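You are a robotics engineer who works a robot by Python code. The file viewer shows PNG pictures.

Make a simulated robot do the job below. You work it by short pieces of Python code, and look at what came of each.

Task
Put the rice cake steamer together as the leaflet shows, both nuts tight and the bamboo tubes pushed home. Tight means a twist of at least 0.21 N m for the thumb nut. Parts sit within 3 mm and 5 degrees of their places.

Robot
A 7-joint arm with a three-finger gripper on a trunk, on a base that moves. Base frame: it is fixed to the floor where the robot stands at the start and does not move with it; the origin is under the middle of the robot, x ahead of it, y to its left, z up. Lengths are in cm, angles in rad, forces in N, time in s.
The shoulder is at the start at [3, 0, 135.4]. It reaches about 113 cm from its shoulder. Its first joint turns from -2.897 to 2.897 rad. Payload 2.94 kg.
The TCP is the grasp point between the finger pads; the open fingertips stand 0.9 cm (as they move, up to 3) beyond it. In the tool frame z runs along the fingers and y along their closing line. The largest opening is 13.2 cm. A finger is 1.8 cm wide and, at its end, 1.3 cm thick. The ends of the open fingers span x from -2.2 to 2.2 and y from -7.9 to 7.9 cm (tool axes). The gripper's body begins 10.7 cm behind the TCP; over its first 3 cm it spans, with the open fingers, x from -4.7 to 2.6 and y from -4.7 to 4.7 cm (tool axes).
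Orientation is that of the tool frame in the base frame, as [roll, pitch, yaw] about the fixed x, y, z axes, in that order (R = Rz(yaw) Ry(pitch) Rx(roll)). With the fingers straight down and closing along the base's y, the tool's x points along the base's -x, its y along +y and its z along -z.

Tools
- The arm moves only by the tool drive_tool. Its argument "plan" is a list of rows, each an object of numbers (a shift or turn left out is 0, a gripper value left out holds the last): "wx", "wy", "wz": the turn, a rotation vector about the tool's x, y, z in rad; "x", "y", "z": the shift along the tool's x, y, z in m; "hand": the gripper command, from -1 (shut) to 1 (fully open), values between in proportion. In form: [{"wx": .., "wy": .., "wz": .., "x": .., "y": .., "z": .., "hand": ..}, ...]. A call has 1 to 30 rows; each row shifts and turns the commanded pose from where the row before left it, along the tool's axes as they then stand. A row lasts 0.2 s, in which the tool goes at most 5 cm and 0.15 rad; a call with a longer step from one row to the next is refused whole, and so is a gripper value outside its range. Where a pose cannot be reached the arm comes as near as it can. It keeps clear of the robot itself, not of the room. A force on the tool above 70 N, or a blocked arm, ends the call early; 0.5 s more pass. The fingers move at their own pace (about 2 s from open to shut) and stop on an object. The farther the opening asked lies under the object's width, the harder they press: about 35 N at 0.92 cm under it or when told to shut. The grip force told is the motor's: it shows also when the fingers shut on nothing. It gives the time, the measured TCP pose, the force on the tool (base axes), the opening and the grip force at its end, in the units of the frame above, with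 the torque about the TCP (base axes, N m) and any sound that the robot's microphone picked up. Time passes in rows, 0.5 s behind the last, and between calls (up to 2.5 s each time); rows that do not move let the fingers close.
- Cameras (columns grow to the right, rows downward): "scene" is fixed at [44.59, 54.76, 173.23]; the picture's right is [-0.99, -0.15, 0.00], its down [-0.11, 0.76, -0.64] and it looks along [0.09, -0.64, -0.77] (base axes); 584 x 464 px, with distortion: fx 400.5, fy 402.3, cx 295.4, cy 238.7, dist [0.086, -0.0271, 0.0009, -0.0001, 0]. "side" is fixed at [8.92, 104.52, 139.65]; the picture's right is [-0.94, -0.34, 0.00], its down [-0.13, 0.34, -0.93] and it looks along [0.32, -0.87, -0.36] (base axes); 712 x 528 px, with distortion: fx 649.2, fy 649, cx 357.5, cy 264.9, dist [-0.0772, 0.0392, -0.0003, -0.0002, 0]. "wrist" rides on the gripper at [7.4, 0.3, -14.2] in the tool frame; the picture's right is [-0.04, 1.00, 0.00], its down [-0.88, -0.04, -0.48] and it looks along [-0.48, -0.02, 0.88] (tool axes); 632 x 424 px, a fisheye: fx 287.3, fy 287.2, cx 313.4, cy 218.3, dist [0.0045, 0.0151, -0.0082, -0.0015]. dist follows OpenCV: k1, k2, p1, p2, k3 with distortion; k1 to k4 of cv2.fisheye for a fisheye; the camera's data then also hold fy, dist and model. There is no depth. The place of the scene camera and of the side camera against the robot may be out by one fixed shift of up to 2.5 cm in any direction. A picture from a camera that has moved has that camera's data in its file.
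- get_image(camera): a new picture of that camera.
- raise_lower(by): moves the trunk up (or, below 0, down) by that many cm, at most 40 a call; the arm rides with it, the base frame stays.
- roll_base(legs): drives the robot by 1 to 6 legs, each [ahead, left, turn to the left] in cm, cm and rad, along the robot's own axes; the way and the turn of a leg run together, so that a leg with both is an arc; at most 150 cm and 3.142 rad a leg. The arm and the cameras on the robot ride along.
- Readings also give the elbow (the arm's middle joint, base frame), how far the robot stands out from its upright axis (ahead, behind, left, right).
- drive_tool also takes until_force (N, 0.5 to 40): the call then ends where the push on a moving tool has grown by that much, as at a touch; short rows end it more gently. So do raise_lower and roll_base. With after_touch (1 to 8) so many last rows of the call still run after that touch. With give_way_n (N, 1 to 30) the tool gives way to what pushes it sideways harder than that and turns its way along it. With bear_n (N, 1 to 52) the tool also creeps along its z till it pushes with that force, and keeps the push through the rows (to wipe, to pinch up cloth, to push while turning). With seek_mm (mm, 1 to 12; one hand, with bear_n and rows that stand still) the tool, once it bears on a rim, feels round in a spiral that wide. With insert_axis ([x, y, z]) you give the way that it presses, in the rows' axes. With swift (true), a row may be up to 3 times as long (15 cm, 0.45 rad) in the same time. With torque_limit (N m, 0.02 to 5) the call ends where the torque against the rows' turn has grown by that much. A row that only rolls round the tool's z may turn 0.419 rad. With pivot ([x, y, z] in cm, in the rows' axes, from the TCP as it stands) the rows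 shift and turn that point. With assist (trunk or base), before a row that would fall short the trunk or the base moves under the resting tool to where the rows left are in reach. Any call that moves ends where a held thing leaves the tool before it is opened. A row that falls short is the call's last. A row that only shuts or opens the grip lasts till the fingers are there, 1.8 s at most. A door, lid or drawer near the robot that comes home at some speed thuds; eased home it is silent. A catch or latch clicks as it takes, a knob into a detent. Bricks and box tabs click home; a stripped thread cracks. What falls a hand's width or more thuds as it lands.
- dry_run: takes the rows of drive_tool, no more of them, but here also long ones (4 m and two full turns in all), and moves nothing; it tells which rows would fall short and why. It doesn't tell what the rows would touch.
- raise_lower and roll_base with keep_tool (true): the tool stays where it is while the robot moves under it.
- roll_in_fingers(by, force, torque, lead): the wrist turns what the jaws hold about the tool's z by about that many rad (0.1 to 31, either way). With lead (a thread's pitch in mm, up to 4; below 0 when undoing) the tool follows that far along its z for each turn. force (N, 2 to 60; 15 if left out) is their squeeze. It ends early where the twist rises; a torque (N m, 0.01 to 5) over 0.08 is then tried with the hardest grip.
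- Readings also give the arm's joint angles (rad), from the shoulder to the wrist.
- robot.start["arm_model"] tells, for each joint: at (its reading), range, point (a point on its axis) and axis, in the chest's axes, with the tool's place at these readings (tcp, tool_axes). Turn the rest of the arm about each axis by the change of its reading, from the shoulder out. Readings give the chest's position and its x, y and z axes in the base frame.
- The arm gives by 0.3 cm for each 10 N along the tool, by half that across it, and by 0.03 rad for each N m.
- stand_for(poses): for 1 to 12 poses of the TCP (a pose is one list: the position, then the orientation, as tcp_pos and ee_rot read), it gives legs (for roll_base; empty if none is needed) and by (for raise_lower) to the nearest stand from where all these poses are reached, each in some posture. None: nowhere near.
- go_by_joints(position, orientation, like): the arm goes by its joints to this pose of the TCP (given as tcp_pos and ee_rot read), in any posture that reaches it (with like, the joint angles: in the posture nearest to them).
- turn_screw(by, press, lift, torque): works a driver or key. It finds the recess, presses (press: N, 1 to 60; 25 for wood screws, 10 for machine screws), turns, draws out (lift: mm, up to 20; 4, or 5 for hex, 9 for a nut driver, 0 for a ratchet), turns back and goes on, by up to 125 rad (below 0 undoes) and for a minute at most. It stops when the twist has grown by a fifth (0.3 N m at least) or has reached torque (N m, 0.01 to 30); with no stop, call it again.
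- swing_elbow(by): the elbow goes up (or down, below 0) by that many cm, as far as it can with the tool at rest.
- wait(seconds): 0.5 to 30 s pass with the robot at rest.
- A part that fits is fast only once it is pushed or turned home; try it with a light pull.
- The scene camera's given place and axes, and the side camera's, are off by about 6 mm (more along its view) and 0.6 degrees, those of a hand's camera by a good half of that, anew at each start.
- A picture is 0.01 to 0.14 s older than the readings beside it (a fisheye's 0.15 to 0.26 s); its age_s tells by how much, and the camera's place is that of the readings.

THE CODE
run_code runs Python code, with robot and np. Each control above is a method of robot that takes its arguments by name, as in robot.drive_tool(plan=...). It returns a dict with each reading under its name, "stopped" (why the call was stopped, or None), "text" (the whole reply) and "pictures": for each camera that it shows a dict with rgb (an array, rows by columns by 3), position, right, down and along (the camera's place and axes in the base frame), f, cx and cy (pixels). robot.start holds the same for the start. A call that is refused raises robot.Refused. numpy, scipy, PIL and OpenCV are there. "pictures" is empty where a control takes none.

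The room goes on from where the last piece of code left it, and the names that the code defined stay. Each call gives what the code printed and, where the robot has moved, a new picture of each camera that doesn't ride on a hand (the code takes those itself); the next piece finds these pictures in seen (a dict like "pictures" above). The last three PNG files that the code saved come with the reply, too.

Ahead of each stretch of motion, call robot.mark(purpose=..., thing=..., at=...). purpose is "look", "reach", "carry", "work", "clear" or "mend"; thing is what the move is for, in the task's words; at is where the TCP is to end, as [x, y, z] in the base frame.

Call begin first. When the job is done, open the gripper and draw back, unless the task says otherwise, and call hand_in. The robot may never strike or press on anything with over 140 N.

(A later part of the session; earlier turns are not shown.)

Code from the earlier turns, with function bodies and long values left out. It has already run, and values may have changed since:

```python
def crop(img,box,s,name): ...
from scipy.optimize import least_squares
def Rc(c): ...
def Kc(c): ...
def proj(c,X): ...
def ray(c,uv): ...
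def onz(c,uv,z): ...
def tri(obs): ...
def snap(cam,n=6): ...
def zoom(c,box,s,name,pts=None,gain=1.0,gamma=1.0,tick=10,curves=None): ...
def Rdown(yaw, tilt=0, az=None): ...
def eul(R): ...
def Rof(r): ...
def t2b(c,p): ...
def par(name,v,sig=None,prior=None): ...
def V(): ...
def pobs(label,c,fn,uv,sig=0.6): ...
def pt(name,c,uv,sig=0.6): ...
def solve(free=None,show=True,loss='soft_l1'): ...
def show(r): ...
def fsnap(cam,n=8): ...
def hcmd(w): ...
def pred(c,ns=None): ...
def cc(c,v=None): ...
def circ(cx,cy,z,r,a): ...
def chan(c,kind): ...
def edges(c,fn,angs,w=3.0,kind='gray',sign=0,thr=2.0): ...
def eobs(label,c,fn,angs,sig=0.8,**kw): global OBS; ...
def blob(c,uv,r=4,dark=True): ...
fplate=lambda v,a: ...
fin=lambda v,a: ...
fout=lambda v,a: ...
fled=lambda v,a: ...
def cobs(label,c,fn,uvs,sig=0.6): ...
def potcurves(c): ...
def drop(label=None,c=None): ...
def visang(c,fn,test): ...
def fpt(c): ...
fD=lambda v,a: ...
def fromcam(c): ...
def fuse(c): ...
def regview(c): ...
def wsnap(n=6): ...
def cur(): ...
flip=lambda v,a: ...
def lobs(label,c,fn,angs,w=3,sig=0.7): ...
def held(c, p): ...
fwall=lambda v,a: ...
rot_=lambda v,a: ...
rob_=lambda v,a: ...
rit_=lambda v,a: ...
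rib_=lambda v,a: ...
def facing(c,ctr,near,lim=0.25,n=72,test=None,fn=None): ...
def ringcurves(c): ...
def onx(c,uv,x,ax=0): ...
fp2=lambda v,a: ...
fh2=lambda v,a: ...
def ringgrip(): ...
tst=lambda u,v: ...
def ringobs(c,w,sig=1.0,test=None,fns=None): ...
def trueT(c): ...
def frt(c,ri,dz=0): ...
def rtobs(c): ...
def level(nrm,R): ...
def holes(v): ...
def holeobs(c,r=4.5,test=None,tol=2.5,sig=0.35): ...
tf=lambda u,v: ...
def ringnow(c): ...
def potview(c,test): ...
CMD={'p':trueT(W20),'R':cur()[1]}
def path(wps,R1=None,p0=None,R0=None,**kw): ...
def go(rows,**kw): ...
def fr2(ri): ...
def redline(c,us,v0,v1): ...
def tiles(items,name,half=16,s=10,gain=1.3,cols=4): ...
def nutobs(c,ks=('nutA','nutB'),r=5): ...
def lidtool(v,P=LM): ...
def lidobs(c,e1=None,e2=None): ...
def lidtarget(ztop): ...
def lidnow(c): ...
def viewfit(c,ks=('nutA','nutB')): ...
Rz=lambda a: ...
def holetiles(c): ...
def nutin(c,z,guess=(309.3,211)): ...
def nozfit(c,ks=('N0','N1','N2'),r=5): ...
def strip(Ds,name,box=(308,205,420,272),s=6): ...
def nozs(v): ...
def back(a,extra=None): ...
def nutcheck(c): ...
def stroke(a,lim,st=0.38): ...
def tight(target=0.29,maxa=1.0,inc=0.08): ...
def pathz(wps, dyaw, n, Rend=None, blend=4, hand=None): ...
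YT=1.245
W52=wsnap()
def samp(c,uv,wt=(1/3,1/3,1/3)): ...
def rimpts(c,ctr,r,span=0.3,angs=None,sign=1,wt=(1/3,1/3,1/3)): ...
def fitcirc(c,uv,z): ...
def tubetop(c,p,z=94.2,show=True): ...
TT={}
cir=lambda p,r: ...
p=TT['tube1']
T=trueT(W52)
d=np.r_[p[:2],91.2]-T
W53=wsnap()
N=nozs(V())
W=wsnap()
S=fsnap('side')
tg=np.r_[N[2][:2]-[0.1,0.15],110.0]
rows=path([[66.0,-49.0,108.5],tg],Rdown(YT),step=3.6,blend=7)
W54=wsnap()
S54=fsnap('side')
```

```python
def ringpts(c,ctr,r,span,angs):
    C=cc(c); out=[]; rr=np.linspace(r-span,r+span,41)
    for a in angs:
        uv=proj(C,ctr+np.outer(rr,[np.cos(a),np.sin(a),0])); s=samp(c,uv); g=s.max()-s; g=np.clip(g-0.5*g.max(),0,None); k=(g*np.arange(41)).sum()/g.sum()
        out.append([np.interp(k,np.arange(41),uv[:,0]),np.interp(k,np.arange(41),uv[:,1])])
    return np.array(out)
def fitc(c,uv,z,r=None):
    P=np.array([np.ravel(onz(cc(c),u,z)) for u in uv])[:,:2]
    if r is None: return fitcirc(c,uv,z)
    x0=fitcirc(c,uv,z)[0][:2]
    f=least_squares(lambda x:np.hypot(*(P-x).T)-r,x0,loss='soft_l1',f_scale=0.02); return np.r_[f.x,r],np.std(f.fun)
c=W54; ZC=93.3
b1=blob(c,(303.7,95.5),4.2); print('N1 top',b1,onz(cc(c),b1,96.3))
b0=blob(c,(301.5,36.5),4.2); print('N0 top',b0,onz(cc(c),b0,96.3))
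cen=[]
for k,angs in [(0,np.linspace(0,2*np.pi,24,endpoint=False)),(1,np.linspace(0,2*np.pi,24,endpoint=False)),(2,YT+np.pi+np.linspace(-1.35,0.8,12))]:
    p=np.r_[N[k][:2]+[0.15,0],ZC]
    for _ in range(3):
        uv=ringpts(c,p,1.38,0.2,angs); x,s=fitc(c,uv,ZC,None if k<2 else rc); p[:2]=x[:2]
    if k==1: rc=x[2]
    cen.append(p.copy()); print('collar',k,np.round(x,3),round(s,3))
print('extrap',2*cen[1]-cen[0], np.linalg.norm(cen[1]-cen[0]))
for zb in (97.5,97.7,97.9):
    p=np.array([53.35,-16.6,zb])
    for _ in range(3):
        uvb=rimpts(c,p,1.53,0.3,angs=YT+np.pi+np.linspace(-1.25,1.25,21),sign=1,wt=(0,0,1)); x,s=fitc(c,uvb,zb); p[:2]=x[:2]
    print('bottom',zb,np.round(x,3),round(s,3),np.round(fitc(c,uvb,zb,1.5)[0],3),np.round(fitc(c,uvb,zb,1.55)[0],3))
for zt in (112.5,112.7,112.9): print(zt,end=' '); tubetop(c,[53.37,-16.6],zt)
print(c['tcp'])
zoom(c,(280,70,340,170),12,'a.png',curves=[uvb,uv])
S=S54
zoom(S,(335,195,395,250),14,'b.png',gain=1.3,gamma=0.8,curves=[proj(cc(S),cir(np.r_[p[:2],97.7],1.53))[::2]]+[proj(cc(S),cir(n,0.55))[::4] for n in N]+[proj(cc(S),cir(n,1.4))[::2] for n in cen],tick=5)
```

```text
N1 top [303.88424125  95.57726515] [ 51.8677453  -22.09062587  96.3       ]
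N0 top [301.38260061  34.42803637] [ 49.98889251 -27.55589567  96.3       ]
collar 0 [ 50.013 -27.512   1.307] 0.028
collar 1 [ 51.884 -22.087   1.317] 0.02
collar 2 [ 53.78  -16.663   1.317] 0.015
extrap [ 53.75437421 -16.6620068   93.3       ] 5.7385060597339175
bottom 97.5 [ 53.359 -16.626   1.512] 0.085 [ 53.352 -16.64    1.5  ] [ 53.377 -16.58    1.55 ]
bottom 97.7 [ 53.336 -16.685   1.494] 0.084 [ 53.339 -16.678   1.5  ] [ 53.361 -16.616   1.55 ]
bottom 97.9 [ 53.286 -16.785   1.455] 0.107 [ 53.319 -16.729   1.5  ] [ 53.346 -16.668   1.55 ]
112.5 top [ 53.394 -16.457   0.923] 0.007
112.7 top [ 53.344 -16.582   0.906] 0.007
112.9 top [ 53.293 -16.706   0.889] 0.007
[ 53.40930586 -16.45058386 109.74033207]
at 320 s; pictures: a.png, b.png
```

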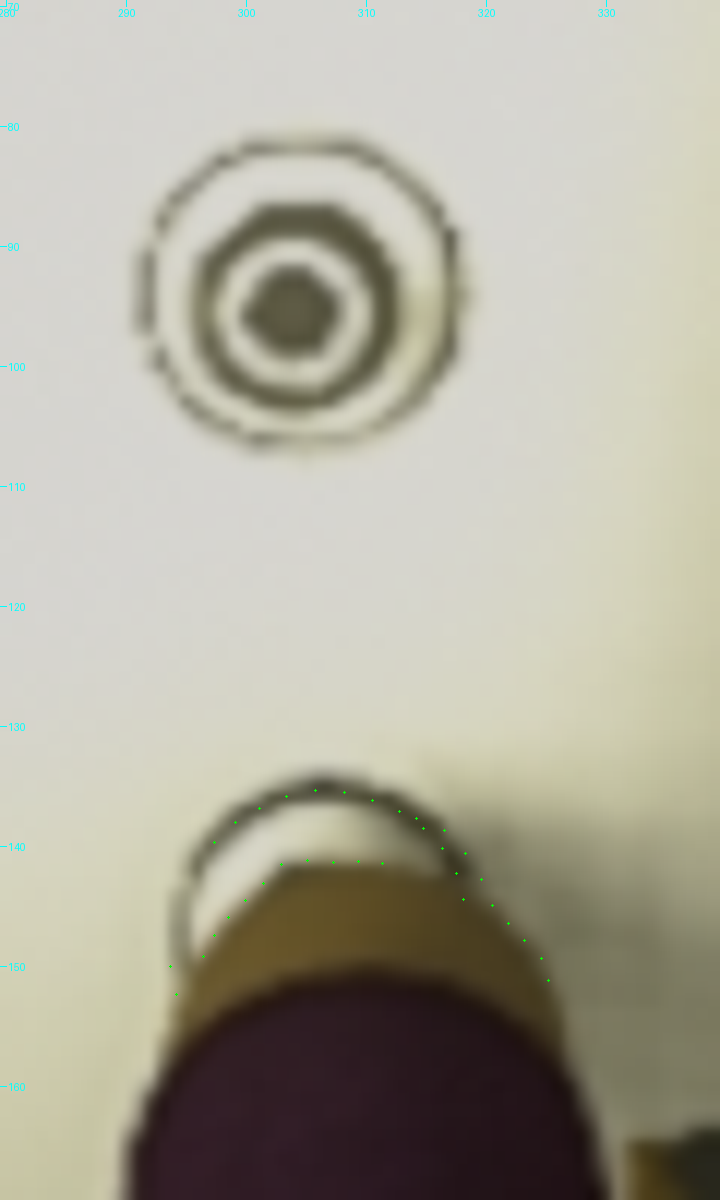

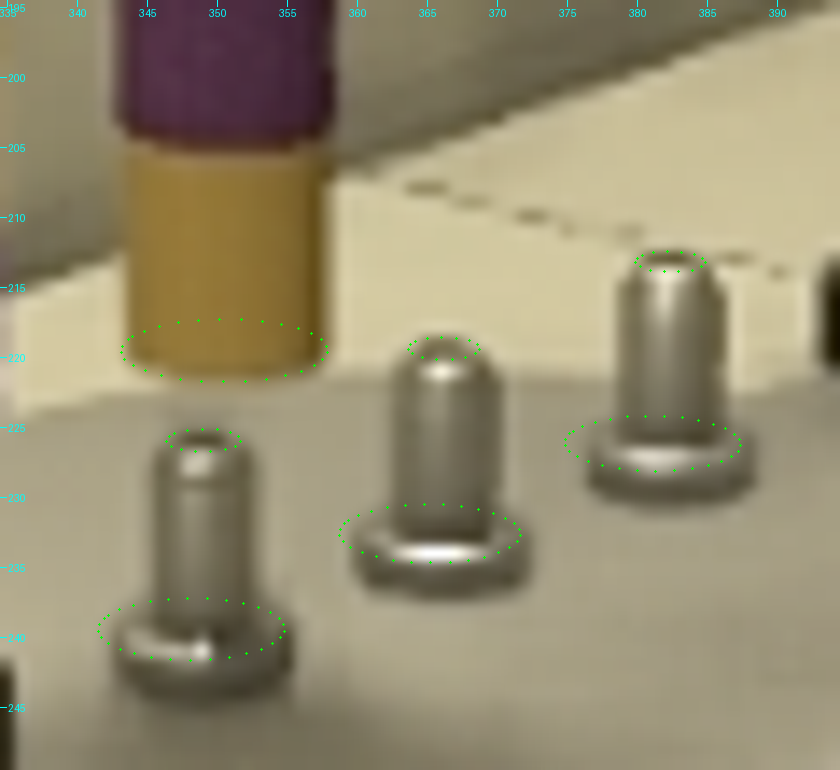

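```python
robot.mark(purpose='carry',thing='bamboo tube',at=[53.78,-16.45,105.4])
rows=path([[0.38,0,-0.6]],p0=np.zeros(3),step=0.4,ease=False)+path([[0,0,-4.4]],p0=np.zeros(3),step=0.4,ease=False)
r=go(rows,until_force=8)
S=fsnap('side'); zoom(S,(325,190,405,255),11,'b.png',gain=1.3,gamma=0.8,tick=5)
```

```text
{'stopped': "stopped in row 14: the force on the tool changed by as much as was asked; the commanded pose now lies on the row's line, as far along as the tool got", 'clock': 323.0, 'tcp_pos': [53.58, -16.5, 105.48], 'ee_rot': [-3.14, -0.006, -1.891], 'contact_force': [2.5, 2.2, 0.0], 'wrist_torque': [-0.04, -0.1, -0.08], 'grip_width': 2.94, 'gripper_force': 34.5}
    joint angles: [-0.291, 0.195, 0.469, 1.504, -0.007, 0.969, -0.956]
    joints allow a turn about the tool's z of: [3.84, -1.92]
    heard: snap
    stopped in row 14: the force on the tool changed by as much as was asked; the commanded pose now lies on the row's line, as far along as the tool got
at 323 s; pictures: scene, side, b.png
```

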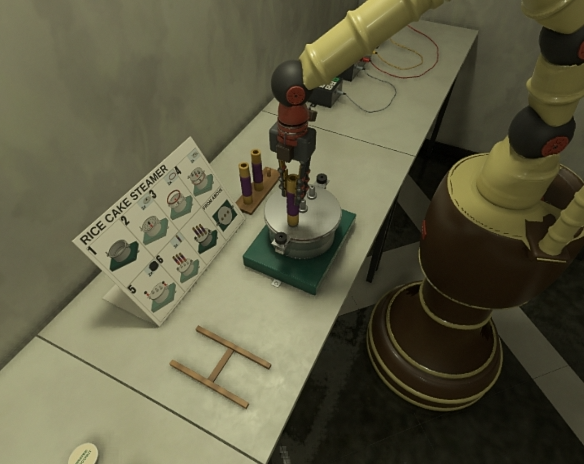

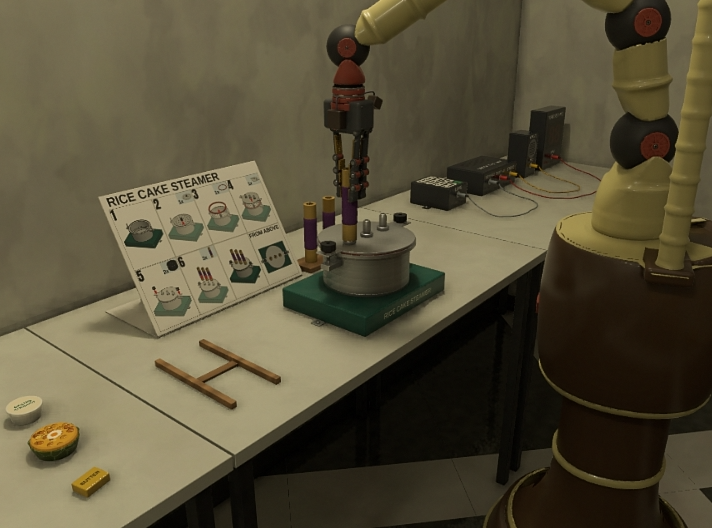

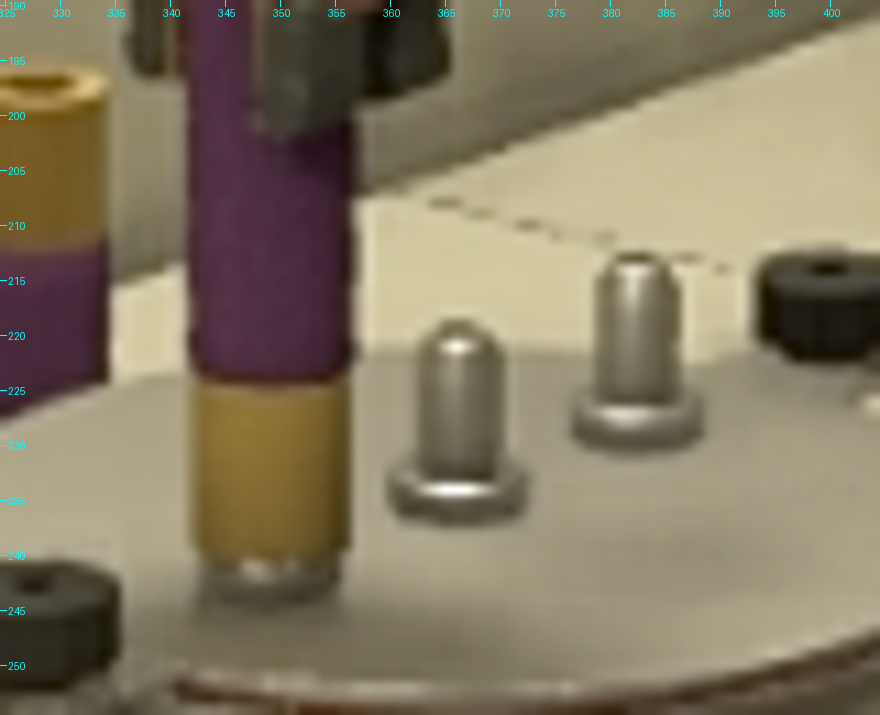

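```python
robot.mark(purpose='work',thing='bamboo tube',at=[53.6,-16.5,105.4])
z0=cur()[0][2]
r=go([dict(z=0.002)]*5,until_force=18)
S2=fsnap('side'); zoom(S2,(335,215,375,255),16,'a.png',gain=1.3,gamma=0.8,tick=5)
zoom(S,(335,215,375,255),16,'b.png',gain=1.3,gamma=0.8,tick=5)
for s in (S,S2): print(np.round(s['rgb'][236:246,347:352].astype(float).mean(1)@[1,0,-1]), np.round(s['rgb'][221:228,347:352].astype(float).mean(1)[:,1]))
```

```text
{'stopped': None, 'clock': 324.2, 'tcp_pos': [53.59, -16.5, 105.47], 'ee_rot': [-3.138, -0.005, -1.891], 'contact_force': [-1.0, 0.9, 16.2], 'wrist_torque': [-0.04, 0.03, -0.14], 'grip_width': 2.94, 'gripper_force': 34.5}
    joint angles: [-0.291, 0.202, 0.469, 1.499, -0.005, 0.969, -0.955]
    joints allow a turn about the tool's z of: [3.84, -1.92]
   meas-cmd [0.01 0.01 0.99] [ 0.0003 -0.0022  0.    ]
[57. 56. 54. 50. 42. 31. 21. 16. 15. 17.] [23. 22. 21. 20. 58. 73. 72.]
[57. 56. 54. 50. 43. 32. 22. 15. 14. 17.] [23. 22. 21. 20. 57. 73. 71.]
at 324 s; pictures: scene, side, a.png, b.png
```

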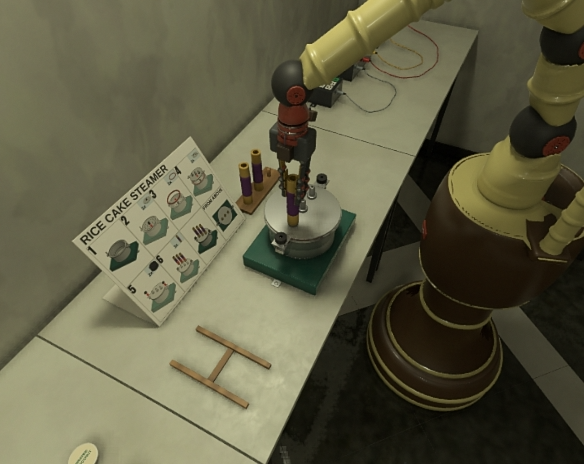

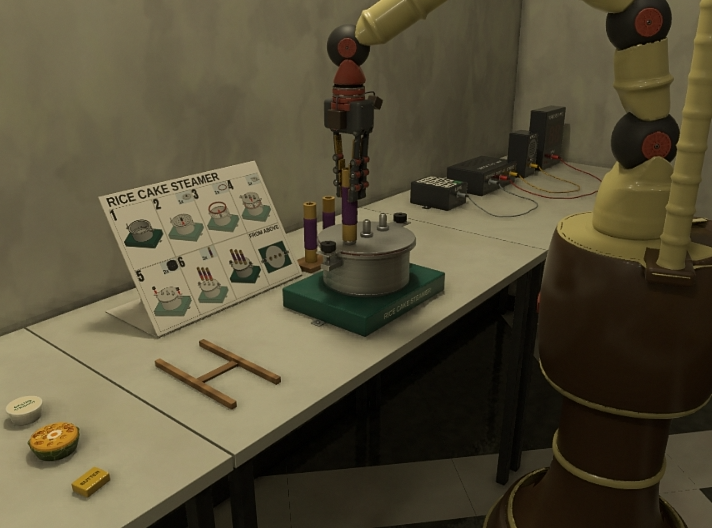

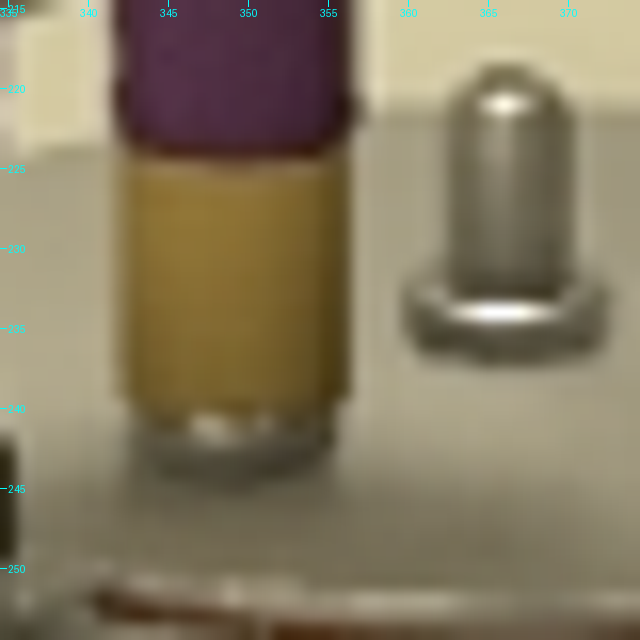

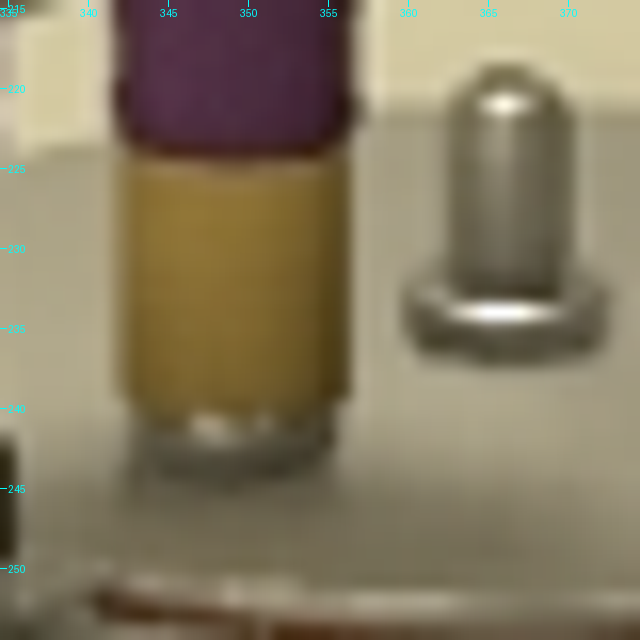

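```python
r=go([dict(z=-0.004),dict(z=-0.004),dict(z=-0.003),dict(z=-0.0015),{}])
S3=fsnap('side'); s=S3; print(np.round(s['rgb'][236:246,347:352].astype(float).mean(1)@[1,0,-1]), np.round(s['rgb'][221:228,347:352].astype(float).mean(1)[:,1]))
```

```text
{'stopped': None, 'clock': 325.4, 'tcp_pos': [53.67, -16.58, 105.91], 'ee_rot': [3.14, -0.005, -1.889], 'contact_force': [0.4, 0.0, -0.6], 'wrist_torque': [-0.02, 0.0, -0.01], 'grip_width': 2.94, 'gripper_force': 34.5}
    joint angles: [-0.29, 0.194, 0.466, 1.504, -0.003, 0.976, -0.962]
    joints allow a turn about the tool's z of: [3.84, -1.92]
    heard: pop
   meas-cmd [ 0.09 -0.08  0.18] [0.0019 0.0027 0.002 ]
[57. 54. 45. 31. 20. 18. 16. 15. 15. 16.] [21. 22. 67. 74. 73. 72. 71.]
at 325 s; pictures: scene, side
```

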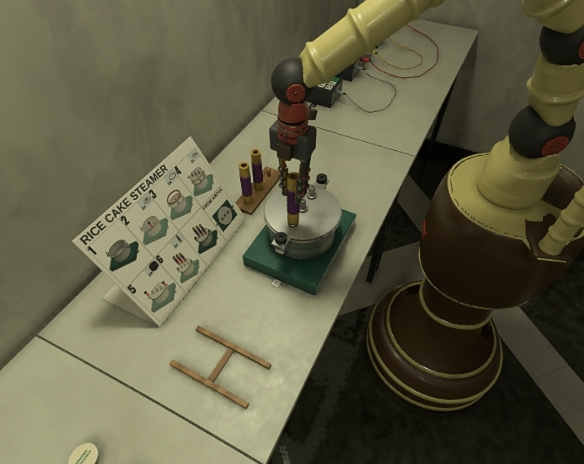

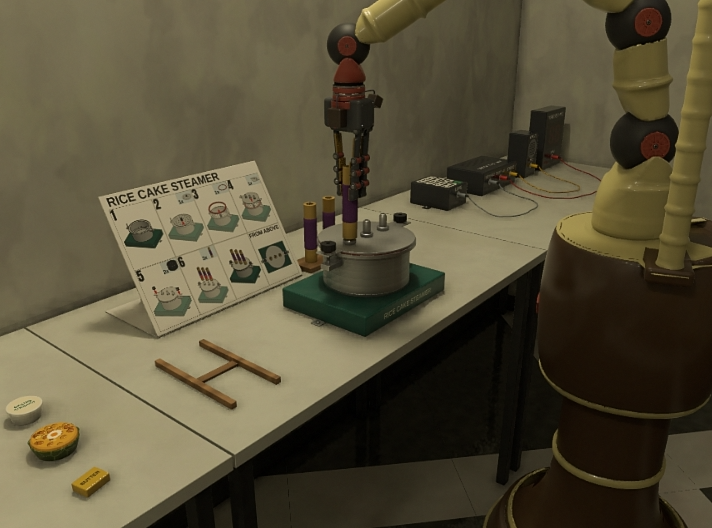

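```python
robot.mark(purpose='mend',thing='bamboo tube',at=[53.6,-16.5,105.45])
r=go([dict(z=0.002)]*5+[{}])
S3=fsnap('side'); s=S3; print(np.round(s['rgb'][236:246,347:352].astype(float).mean(1)@[1,0,-1]), np.round(s['rgb'][221:228,347:352].astype(float).mean(1)[:,1]))
```

```text
{'stopped': None, 'clock': 326.6, 'tcp_pos': [53.59, -16.52, 105.39], 'ee_rot': [3.14, -0.008, -1.89], 'contact_force': [-2.2, 0.6, 11.0], 'wrist_torque': [-0.11, 0.13, -0.06], 'grip_width': 2.94, 'gripper_force': 34.7}
    joint angles: [-0.29, 0.206, 0.468, 1.496, -0.005, 0.972, -0.958]
    joints allow a turn about the tool's z of: [3.84, -1.92]
   meas-cmd [ 0.01 -0.02  0.66] [-0.0009  0.0037  0.001 ]
[58. 56. 55. 51. 43. 31. 21. 15. 15. 17.] [23. 22. 21. 20. 62. 72. 71.]
at 327 s; pictures: scene, side
```

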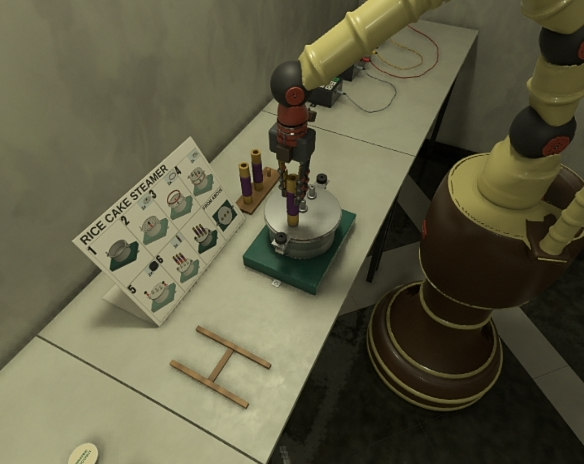

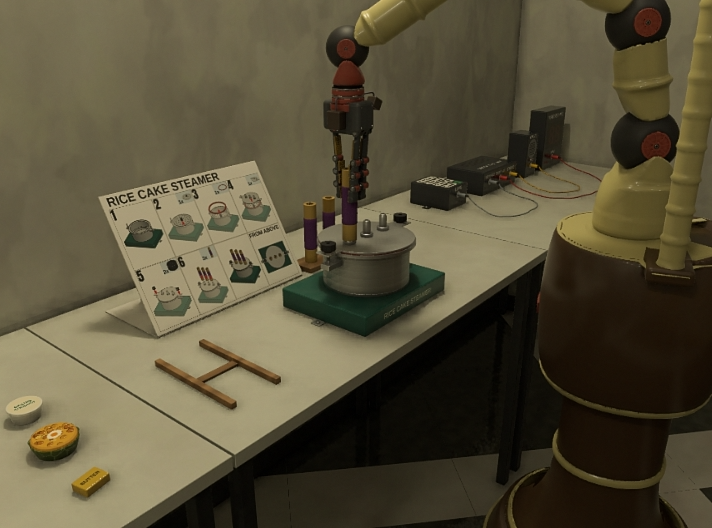

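```python
r=go([dict(z=0.002)]*4+[{}])
S3=fsnap('side'); s=S3; print(np.round(s['rgb'][236:246,347:352].astype(float).mean(1)@[1,0,-1]), np.round(s['rgb'][221:228,347:352].astype(float).mean(1)[:,1]))
```

```text
{'stopped': None, 'clock': 327.8, 'tcp_pos': [53.84, -16.45, 104.68], 'ee_rot': [3.14, -0.008, -1.888], 'contact_force': [-2.5, -0.8, 14.2], 'wrist_torque': [-0.03, 0.09, -0.03], 'grip_width': 2.94, 'gripper_force': 34.8}
    joint angles: [-0.291, 0.213, 0.473, 1.496, -0.005, 0.962, -0.956]
    joints allow a turn about the tool's z of: [3.84, -1.92]
   meas-cmd [0.26 0.06 0.75] [-0.0009  0.0037  0.003 ]
[59. 57. 56. 53. 45. 33. 22. 15. 14. 17.] [23. 22. 22. 19. 47. 72. 71.]
at 328 s; pictures: scene, side
```

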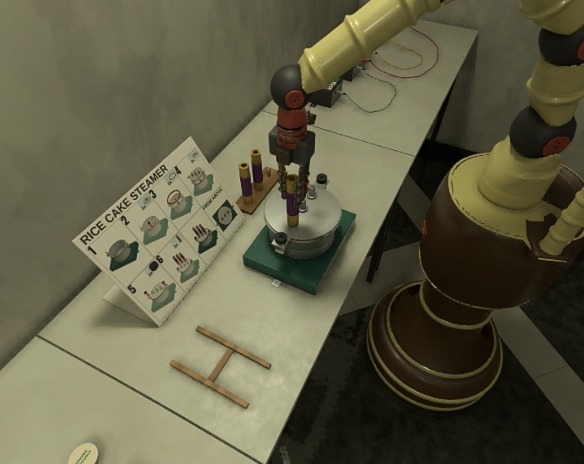

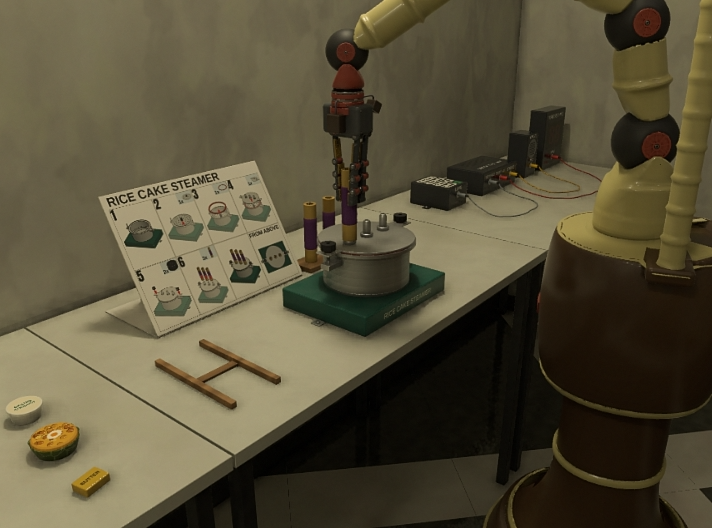

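```python
print(r['text'])
W55=wsnap(); zoom(W55,(220,40,400,300),4,'a.png',gain=1.2,gamma=.8)
zoom(S3,(320,150,400,260),9,'b.png',gain=1.3,gamma=0.8,tick=5,curves=[proj(cc(S3),[np.r_[N[2][:2]+sg*1.53*np.array([.94,.34]),z] for z in np.linspace(93.4,108.4,30) for sg in(-1,1)])])
print(W55['tcp'],trueT(W55),CMD['p'])
```

```text
clock: 327.8
tcp_pos: [53.84, -16.45, 104.68]
ee_rot: [3.14, -0.008, -1.888]
contact_force: [-2.5, -0.8, 14.2]
wrist_torque: [-0.03, 0.09, -0.03]
grip_width: 2.94
gripper_force: 34.8
joint angles: [-0.291, 0.213, 0.473, 1.496, -0.005, 0.962, -0.956]
elbow: [18.65, -26.95, 152.12]
joints allow a turn about the tool's z of: [3.84, -1.92]
trunk travel left (down, up): [-22.0, 32.0]
robot x, y, heading: [-5.4, -32.9, 0.003]
stands out: [65.2, 27.0, 27.6, 27.0]
chest position: [-5.1, -33.06, 115.57]
chest axes: [[1.0, 0.0002, -0.0029], [-0.0002, 1.0, -0.0017], [0.0029, 0.0017, 1.0]]
[ 53.85111224 -16.4094594  104.66050136] [ 53.85111224 -16.4094594  104.66050136] [ 53.57941589 -16.50960425 103.93002987]
at 328 s; pictures: a.png, b.png
```

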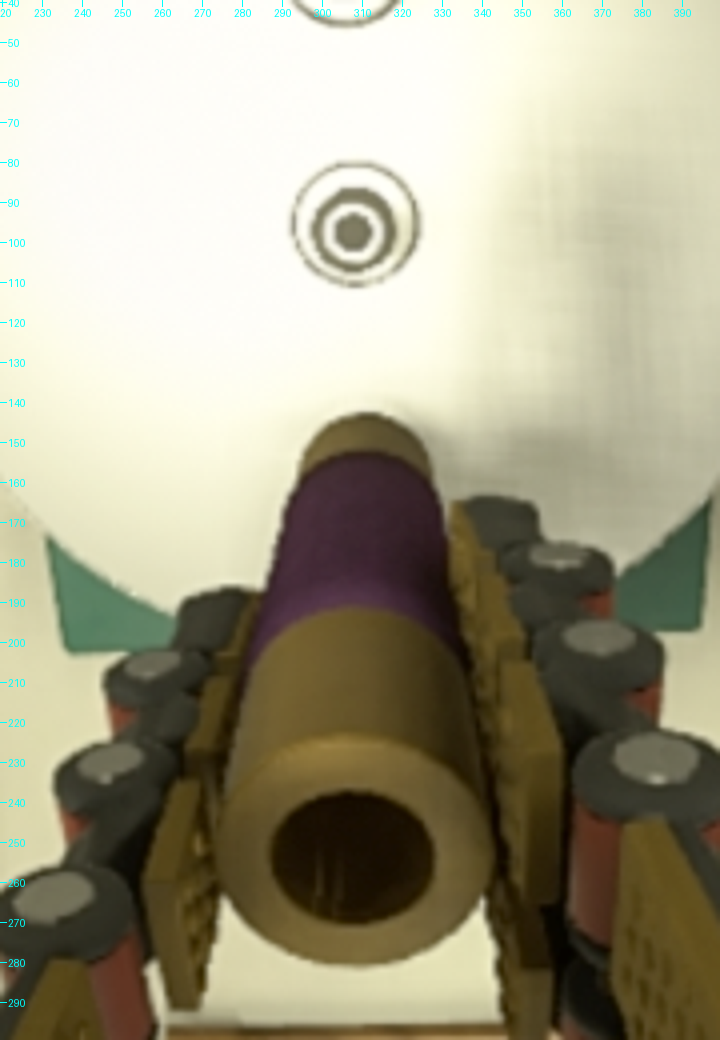

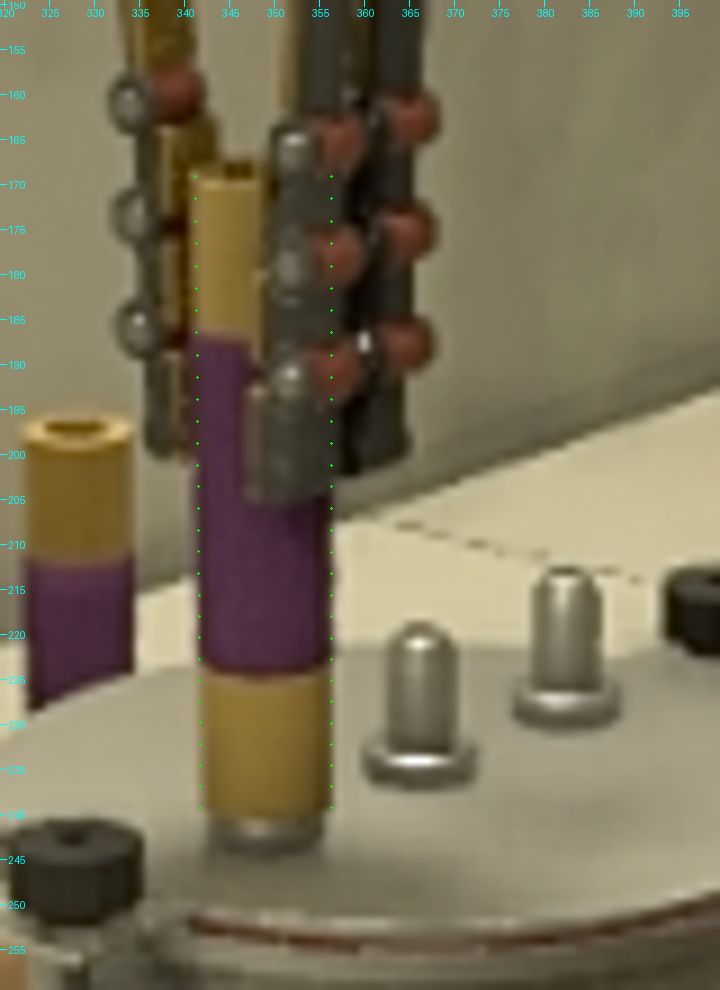

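```python
robot.mark(purpose='mend',thing='bamboo tube',at=[53.6,-16.5,104.7])
r=go(path([[0,0,3.2]],p0=np.zeros(3),step=0.8))
r=go(path([[0,0,-3.4]],p0=np.zeros(3),step=0.4,ease=False),until_force=8)
S3=fsnap('side'); s=S3; print(np.round(s['rgb'][236:246,347:352].astype(float).mean(1)@[1,0,-1]), np.round(s['rgb'][221:228,347:352].astype(float).mean(1)[:,1]))
```

```text
{'stopped': None, 'clock': 329.4, 'tcp_pos': [53.63, -16.52, 107.28], 'ee_rot': [-3.141, -0.005, -1.888], 'contact_force': [-0.4, -0.2, -0.1], 'wrist_torque': [-0.02, 0.02, 0.02], 'grip_width': 2.94, 'gripper_force': 35.7}
    joint angles: [-0.29, 0.185, 0.454, 1.499, -0.005, 1.002, -0.96]
    joints allow a turn about the tool's z of: [3.84, -1.92]
   meas-cmd [ 0.05 -0.01  0.15] [0.0013 0.0006 0.003 ]
{'stopped': "stopped in row 9: the force on the tool changed by as much as was asked; the commanded pose now lies on the row's line, as far along as the tool got", 'clock': 331.8, 'tcp_pos': [53.77, -16.45, 104.78], 'ee_rot': [-3.14, -0.003, -1.89], 'contact_force': [0.5, 2.9, -0.1], 'wrist_torque': [0.06, -0.01, -0.02], 'grip_width': 2.94, 'gripper_force': 34.5}
    joint angles: [-0.29, 0.202, 0.476, 1.506, -0.003, 0.953, -0.96]
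    joints allow a turn about the tool's z of: [3.84, -1.92]
    heard: snap
    stopped in row 9: the force on the tool changed by as much as was asked; the commanded pose now lies on the row's line, as far along as the tool got
[57. 56. 54. 50. 42. 31. 21. 15. 15. 17.] [23. 22. 21. 19. 57. 72. 72.]
at 332 s; pictures: scene, side
```

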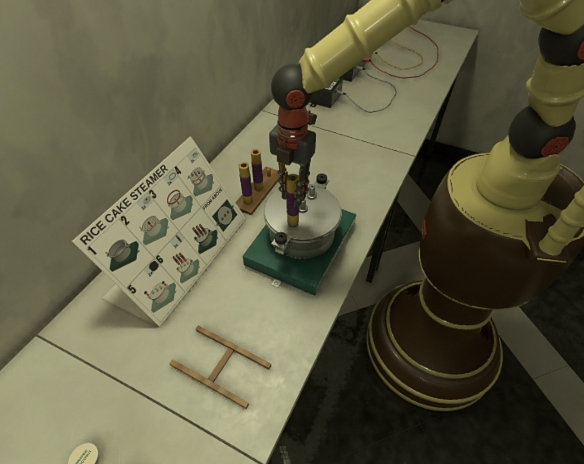

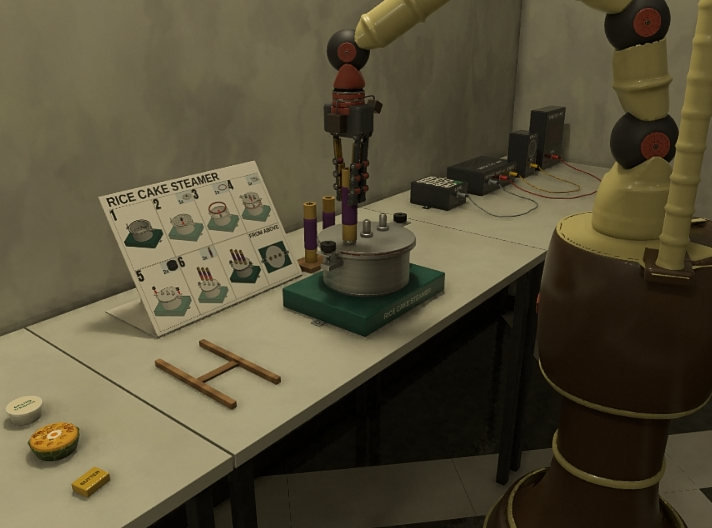

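```python
robot.mark(purpose='clear',thing='bamboo tube',at=[53.7,-16.5,113.5])
r=go([dict(hand=hcmd(5.0))])
p0=CMD['p'].copy(); g2=np.array([68.95,-42.5,91.3])
robot.mark(purpose='reach',thing='bamboo tube',at=list(g2))
rows=path([[p0[0],p0[1],114.3],[58.0,-24.0,114.0],[g2[0],g2[1],102.0],g2],Rdown(YT),step=3.2,blend=2.5)
print(len(rows))
r=go(rows+[{}])
W56=wsnap(); zoom(W56,(220,110,400,330),4,'a.png',gain=1.4,gamma=.8)
p2,_=tubetop(W56,g2,93.95); print('tube-tcp',np.round(p2-W56['tcp'],2),W56['tcp'])
S=fsnap('side'); zoom(S,(290,150,420,280),7,'b.png',gain=1.3,gamma=0.8)
```

```text
{'stopped': None, 'clock': 332.8, 'tcp_pos': [53.65, -16.55, 104.68], 'ee_rot': [-3.141, -0.005, -1.89], 'contact_force': [0.7, 0.2, 0.7], 'wrist_torque': [-0.01, -0.03, 0.0], 'grip_width': 5.02, 'gripper_force': 0.1}
    mean force: [0.37, 1.71, -0.14]
    joint angles: [-0.29, 0.202, 0.476, 1.508, -0.005, 0.953, -0.96]
    joints allow a turn about the tool's z of: [3.84, -1.92]
   meas-cmd [-0.12 -0.1  -0.1 ] [-0.0016  0.0016 -0.    ]
19
{'stopped': None, 'clock': 337.7, 'tcp_pos': [68.74, -42.52, 91.22], 'ee_rot': [-3.141, -0.005, -1.89], 'contact_force': [0.1, -0.8, -0.7], 'wrist_torque': [0.01, -0.03, -0.04], 'grip_width': 5.02, 'gripper_force': 0.0}
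    joint angles: [0.131, 0.663, 0.426, 1.122, -0.003, 0.925, -1.379]
    joints allow a turn about the tool's z of: [4.363, -1.571]
   meas-cmd [-0.21 -0.02 -0.08] [-0.0049  0.001   0.0066]
top [ 69.148 -42.26    0.925] 0.01
tube-tcp [0.34 0.25 2.79] [ 68.80458449 -42.50915018  91.16318606]
at 338 s; pictures: scene, side, a.png, b.png
```

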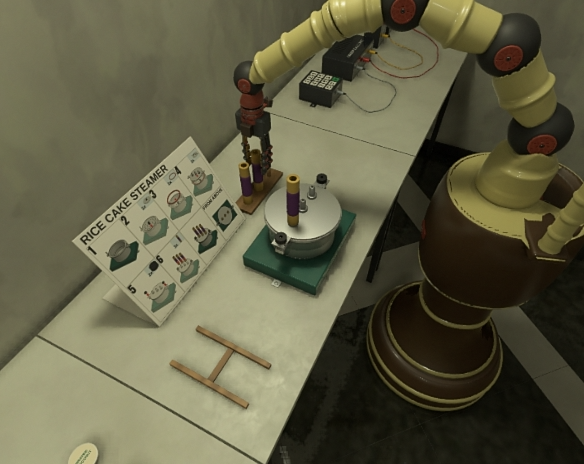

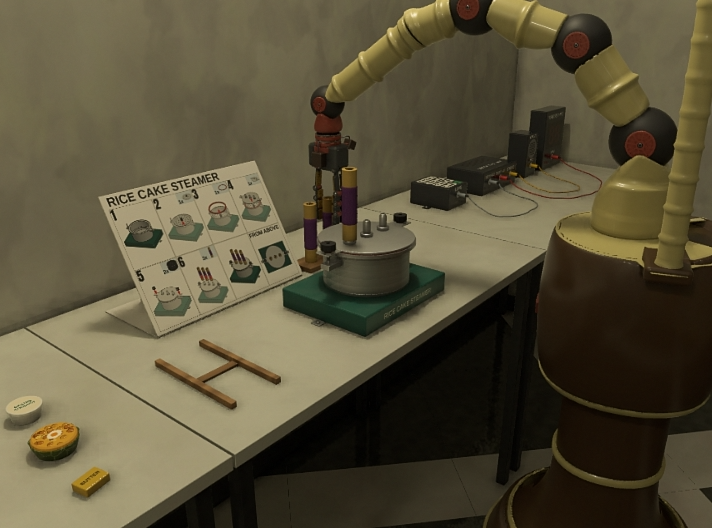

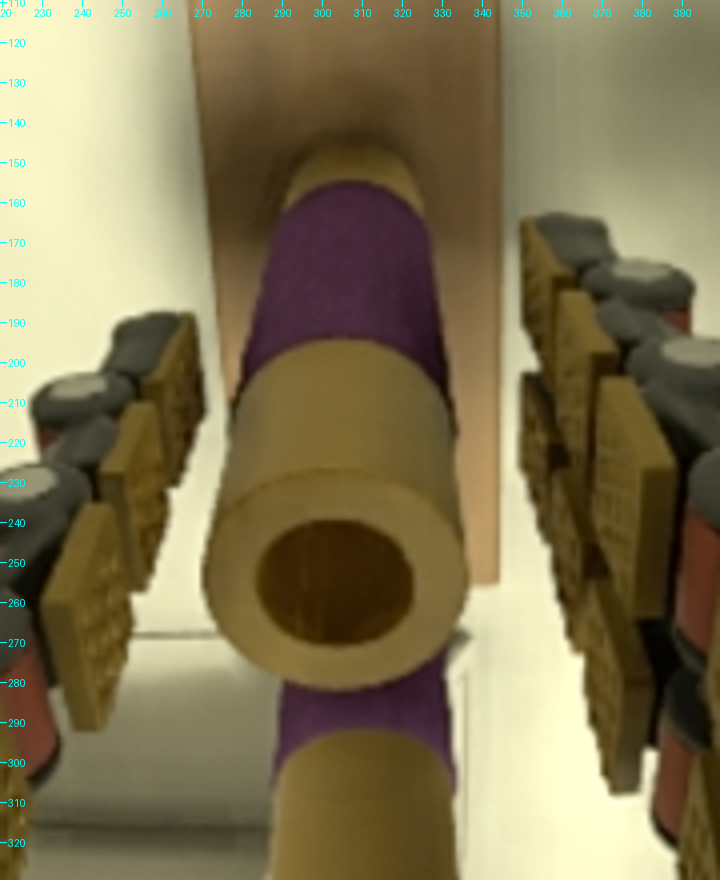

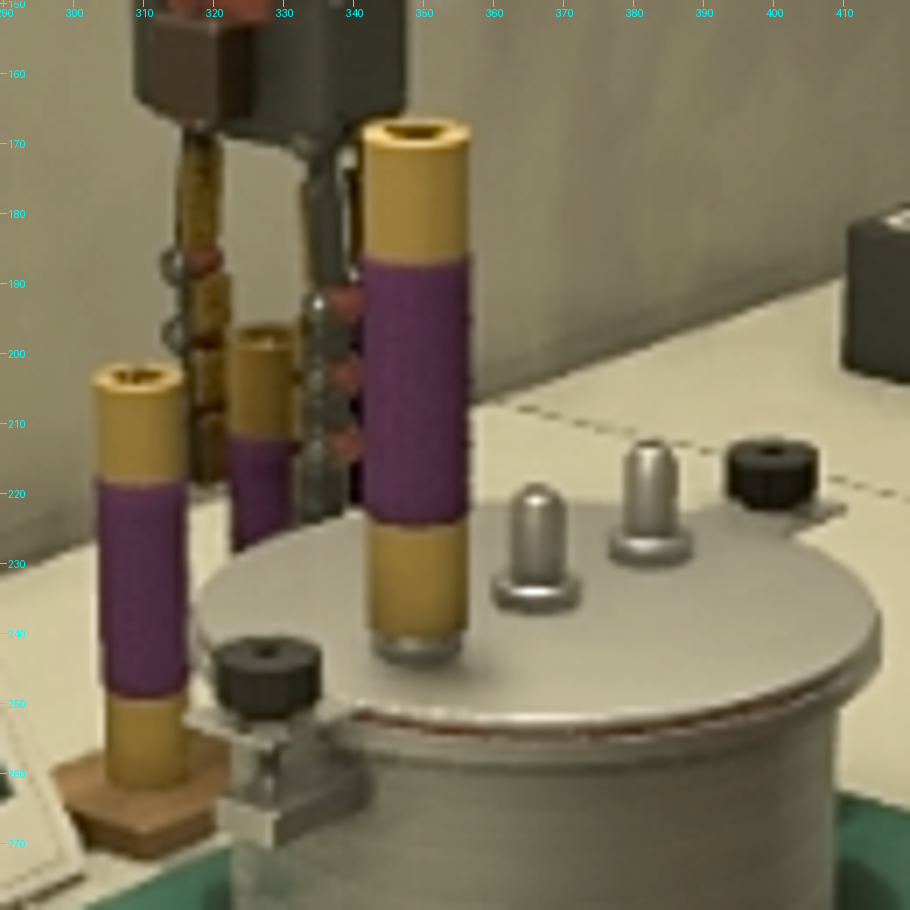

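```python
robot.mark(purpose='reach',thing='bamboo tube',at=[69.13,-42.27,91.2])
rows=path([[0.32,0.24,0]],p0=np.zeros(3),step=0.25,ease=False,hand=hcmd(4.0))
r=go(rows+[dict(hand=-1.0)])
assert 2.7<r['grip_width']<3.2 and r['gripper_force']>25
robot.mark(purpose='carry',thing='bamboo tube',at=[51.8,-22.0,105.4])
p0=CMD['p'].copy()
rows=path([[0,0,4.5]],p0=np.zeros(3),step=1.5,ease=False); rows[0]['z']*=0.5; rows[-1]['z']-=-rows[0]['z']
rows+=path([[p0[0]-0.4,p0[1]+0.3,109.5],[51.95,-21.97,109.85]],Rdown(YT),p0=p0+[0,0,4.5],step=3.4,blend=7)[0:]
print(len(rows),[round(q['z']*100,1) for q in rows])
print(robot.dry_run(plan=rows)['text'])
```

```text
{'stopped': None, 'clock': 339.2, 'tcp_pos': [69.16, -42.4, 91.39], 'ee_rot': [3.14, 0.002, -1.89], 'contact_force': [0.2, -0.8, 1.8], 'wrist_torque': [-0.03, -0.04, 0.0], 'grip_width': 2.93, 'gripper_force': 35.3}
    joint angles: [0.129, 0.674, 0.419, 1.11, 0.003, 0.935, -1.382]
    joints allow a turn about the tool's z of: [4.363, -1.571]
   meas-cmd [-0.11 -0.14  0.09] [0.0024 0.0009 0.0066]
18 [-0.6, -1.1, -1.1, -1.7, -1.1, -2.2, -3.1, -3.1, -2.6, -1.4, -0.3, -0.0, -0.0, -0.0, -0.0, -0.0, -0.0, -0.0]
every row is in reach
at 339 s; pictures: scene, side
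```

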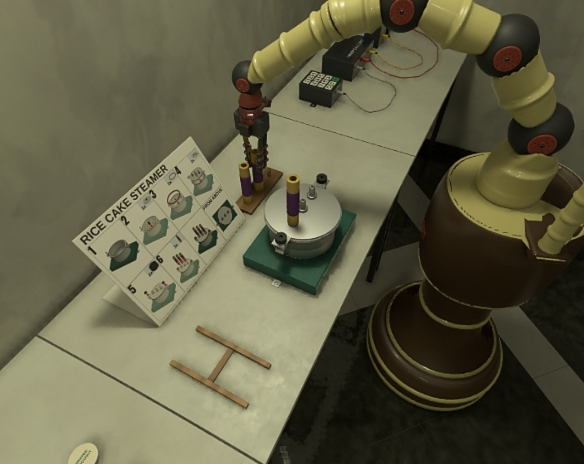

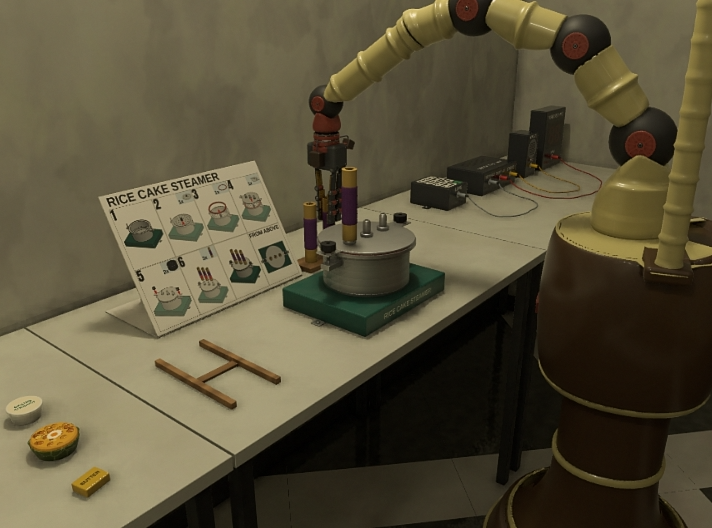

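```python
lift=[dict(z=-d/100) for d in (0.5,1.0,1.4,1.6)]
rows=lift+path([[p0[0]-0.4,p0[1]+0.3,109.5],[51.95,-21.97,109.85]],Rdown(YT),p0=p0+[0,0,4.5],step=3.4,blend=7)
r=go(rows+[{}]*2)
def align(c,k,S):
    cen={}
    for j,angs in [(k-1,np.linspace(0,2*np.pi,24,endpoint=False)),(k,YT+np.pi+np.linspace(-0.9,0.9,12))]:
        if j<0: continue
        p=np.r_[N[j][:2]+[0.1,0],ZC]
        for _ in range(3):
            uv=ringpts(c,p,1.36,0.2,angs); x,s=fitc(c,uv,ZC,None if j<k else 1.315); p[:2]=x[:2]
        cen[j]=p.copy(); print('collar',j,np.round(x,3),round(s,3))
    if k>0: print('from neighbour',np.round(cen[k-1]+[1.885,5.425,0],3))
    zb=c['tcp'][2]-12.05; p=np.r_[c['tcp'][:2],zb]
    for _ in range(3):
        uvb=rimpts(c,p,1.53,0.3,angs=YT+np.pi+np.linspace(-1.2,1.2,21),sign=1,wt=(0,0,1)); x,s=fitc(c,uvb,zb,1.54); p[:2]=x[:2]
    print('bottom',np.round(p,3),round(s,3)); tubetop(c,c['tcp'],zb+14.9); print('tcp',c['tcp'])
    zoom(c,(280,70,340,170),10,'a.png',curves=[uvb,uv])
    zoom(S,(340,185,410,250),12,'b.png',gain=1.3,gamma=0.8,curves=[proj(cc(S),cir(np.r_[N[k][:2],zb],1.53))[::2]]+[proj(cc(S),cir(n,0.55))[::4] for n in N],tick=5)
    return cen,p
W57=wsnap(); S57=fsnap('side'); cen,pb=align(W57,1,S57)
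```

```text
{'stopped': None, 'clock': 344.1, 'tcp_pos': [51.85, -22.15, 109.78], 'ee_rot': [3.136, 0.002, -1.889], 'contact_force': [0.1, -0.2, -0.7], 'wrist_torque': [0.0, 0.02, 0.02], 'grip_width': 2.93, 'gripper_force': 34.9}
    mean force: [0.0, 0.11, -0.59]
    joint angles: [-0.199, 0.096, 0.454, 1.569, 0.005, 1.023, -1.054]
    joints allow a turn about the tool's z of: [4.014, -1.92]
   meas-cmd [-0.1  -0.18 -0.07] [0.0037 0.0047 0.0076]
collar 0 [ 49.938 -27.489   1.327] 0.012
collar 1 [ 51.839 -22.025   1.315] 0.03
from neighbour [ 51.823 -22.064  93.3  ]
bottom [ 51.61  -22.328  97.717] 0.063
top [ 51.799 -22.42    0.91 ] 0.007
tcp [ 51.85488873 -22.08171351 109.76670737]
at 344 s; pictures: scene, side, a.png, b.png
```

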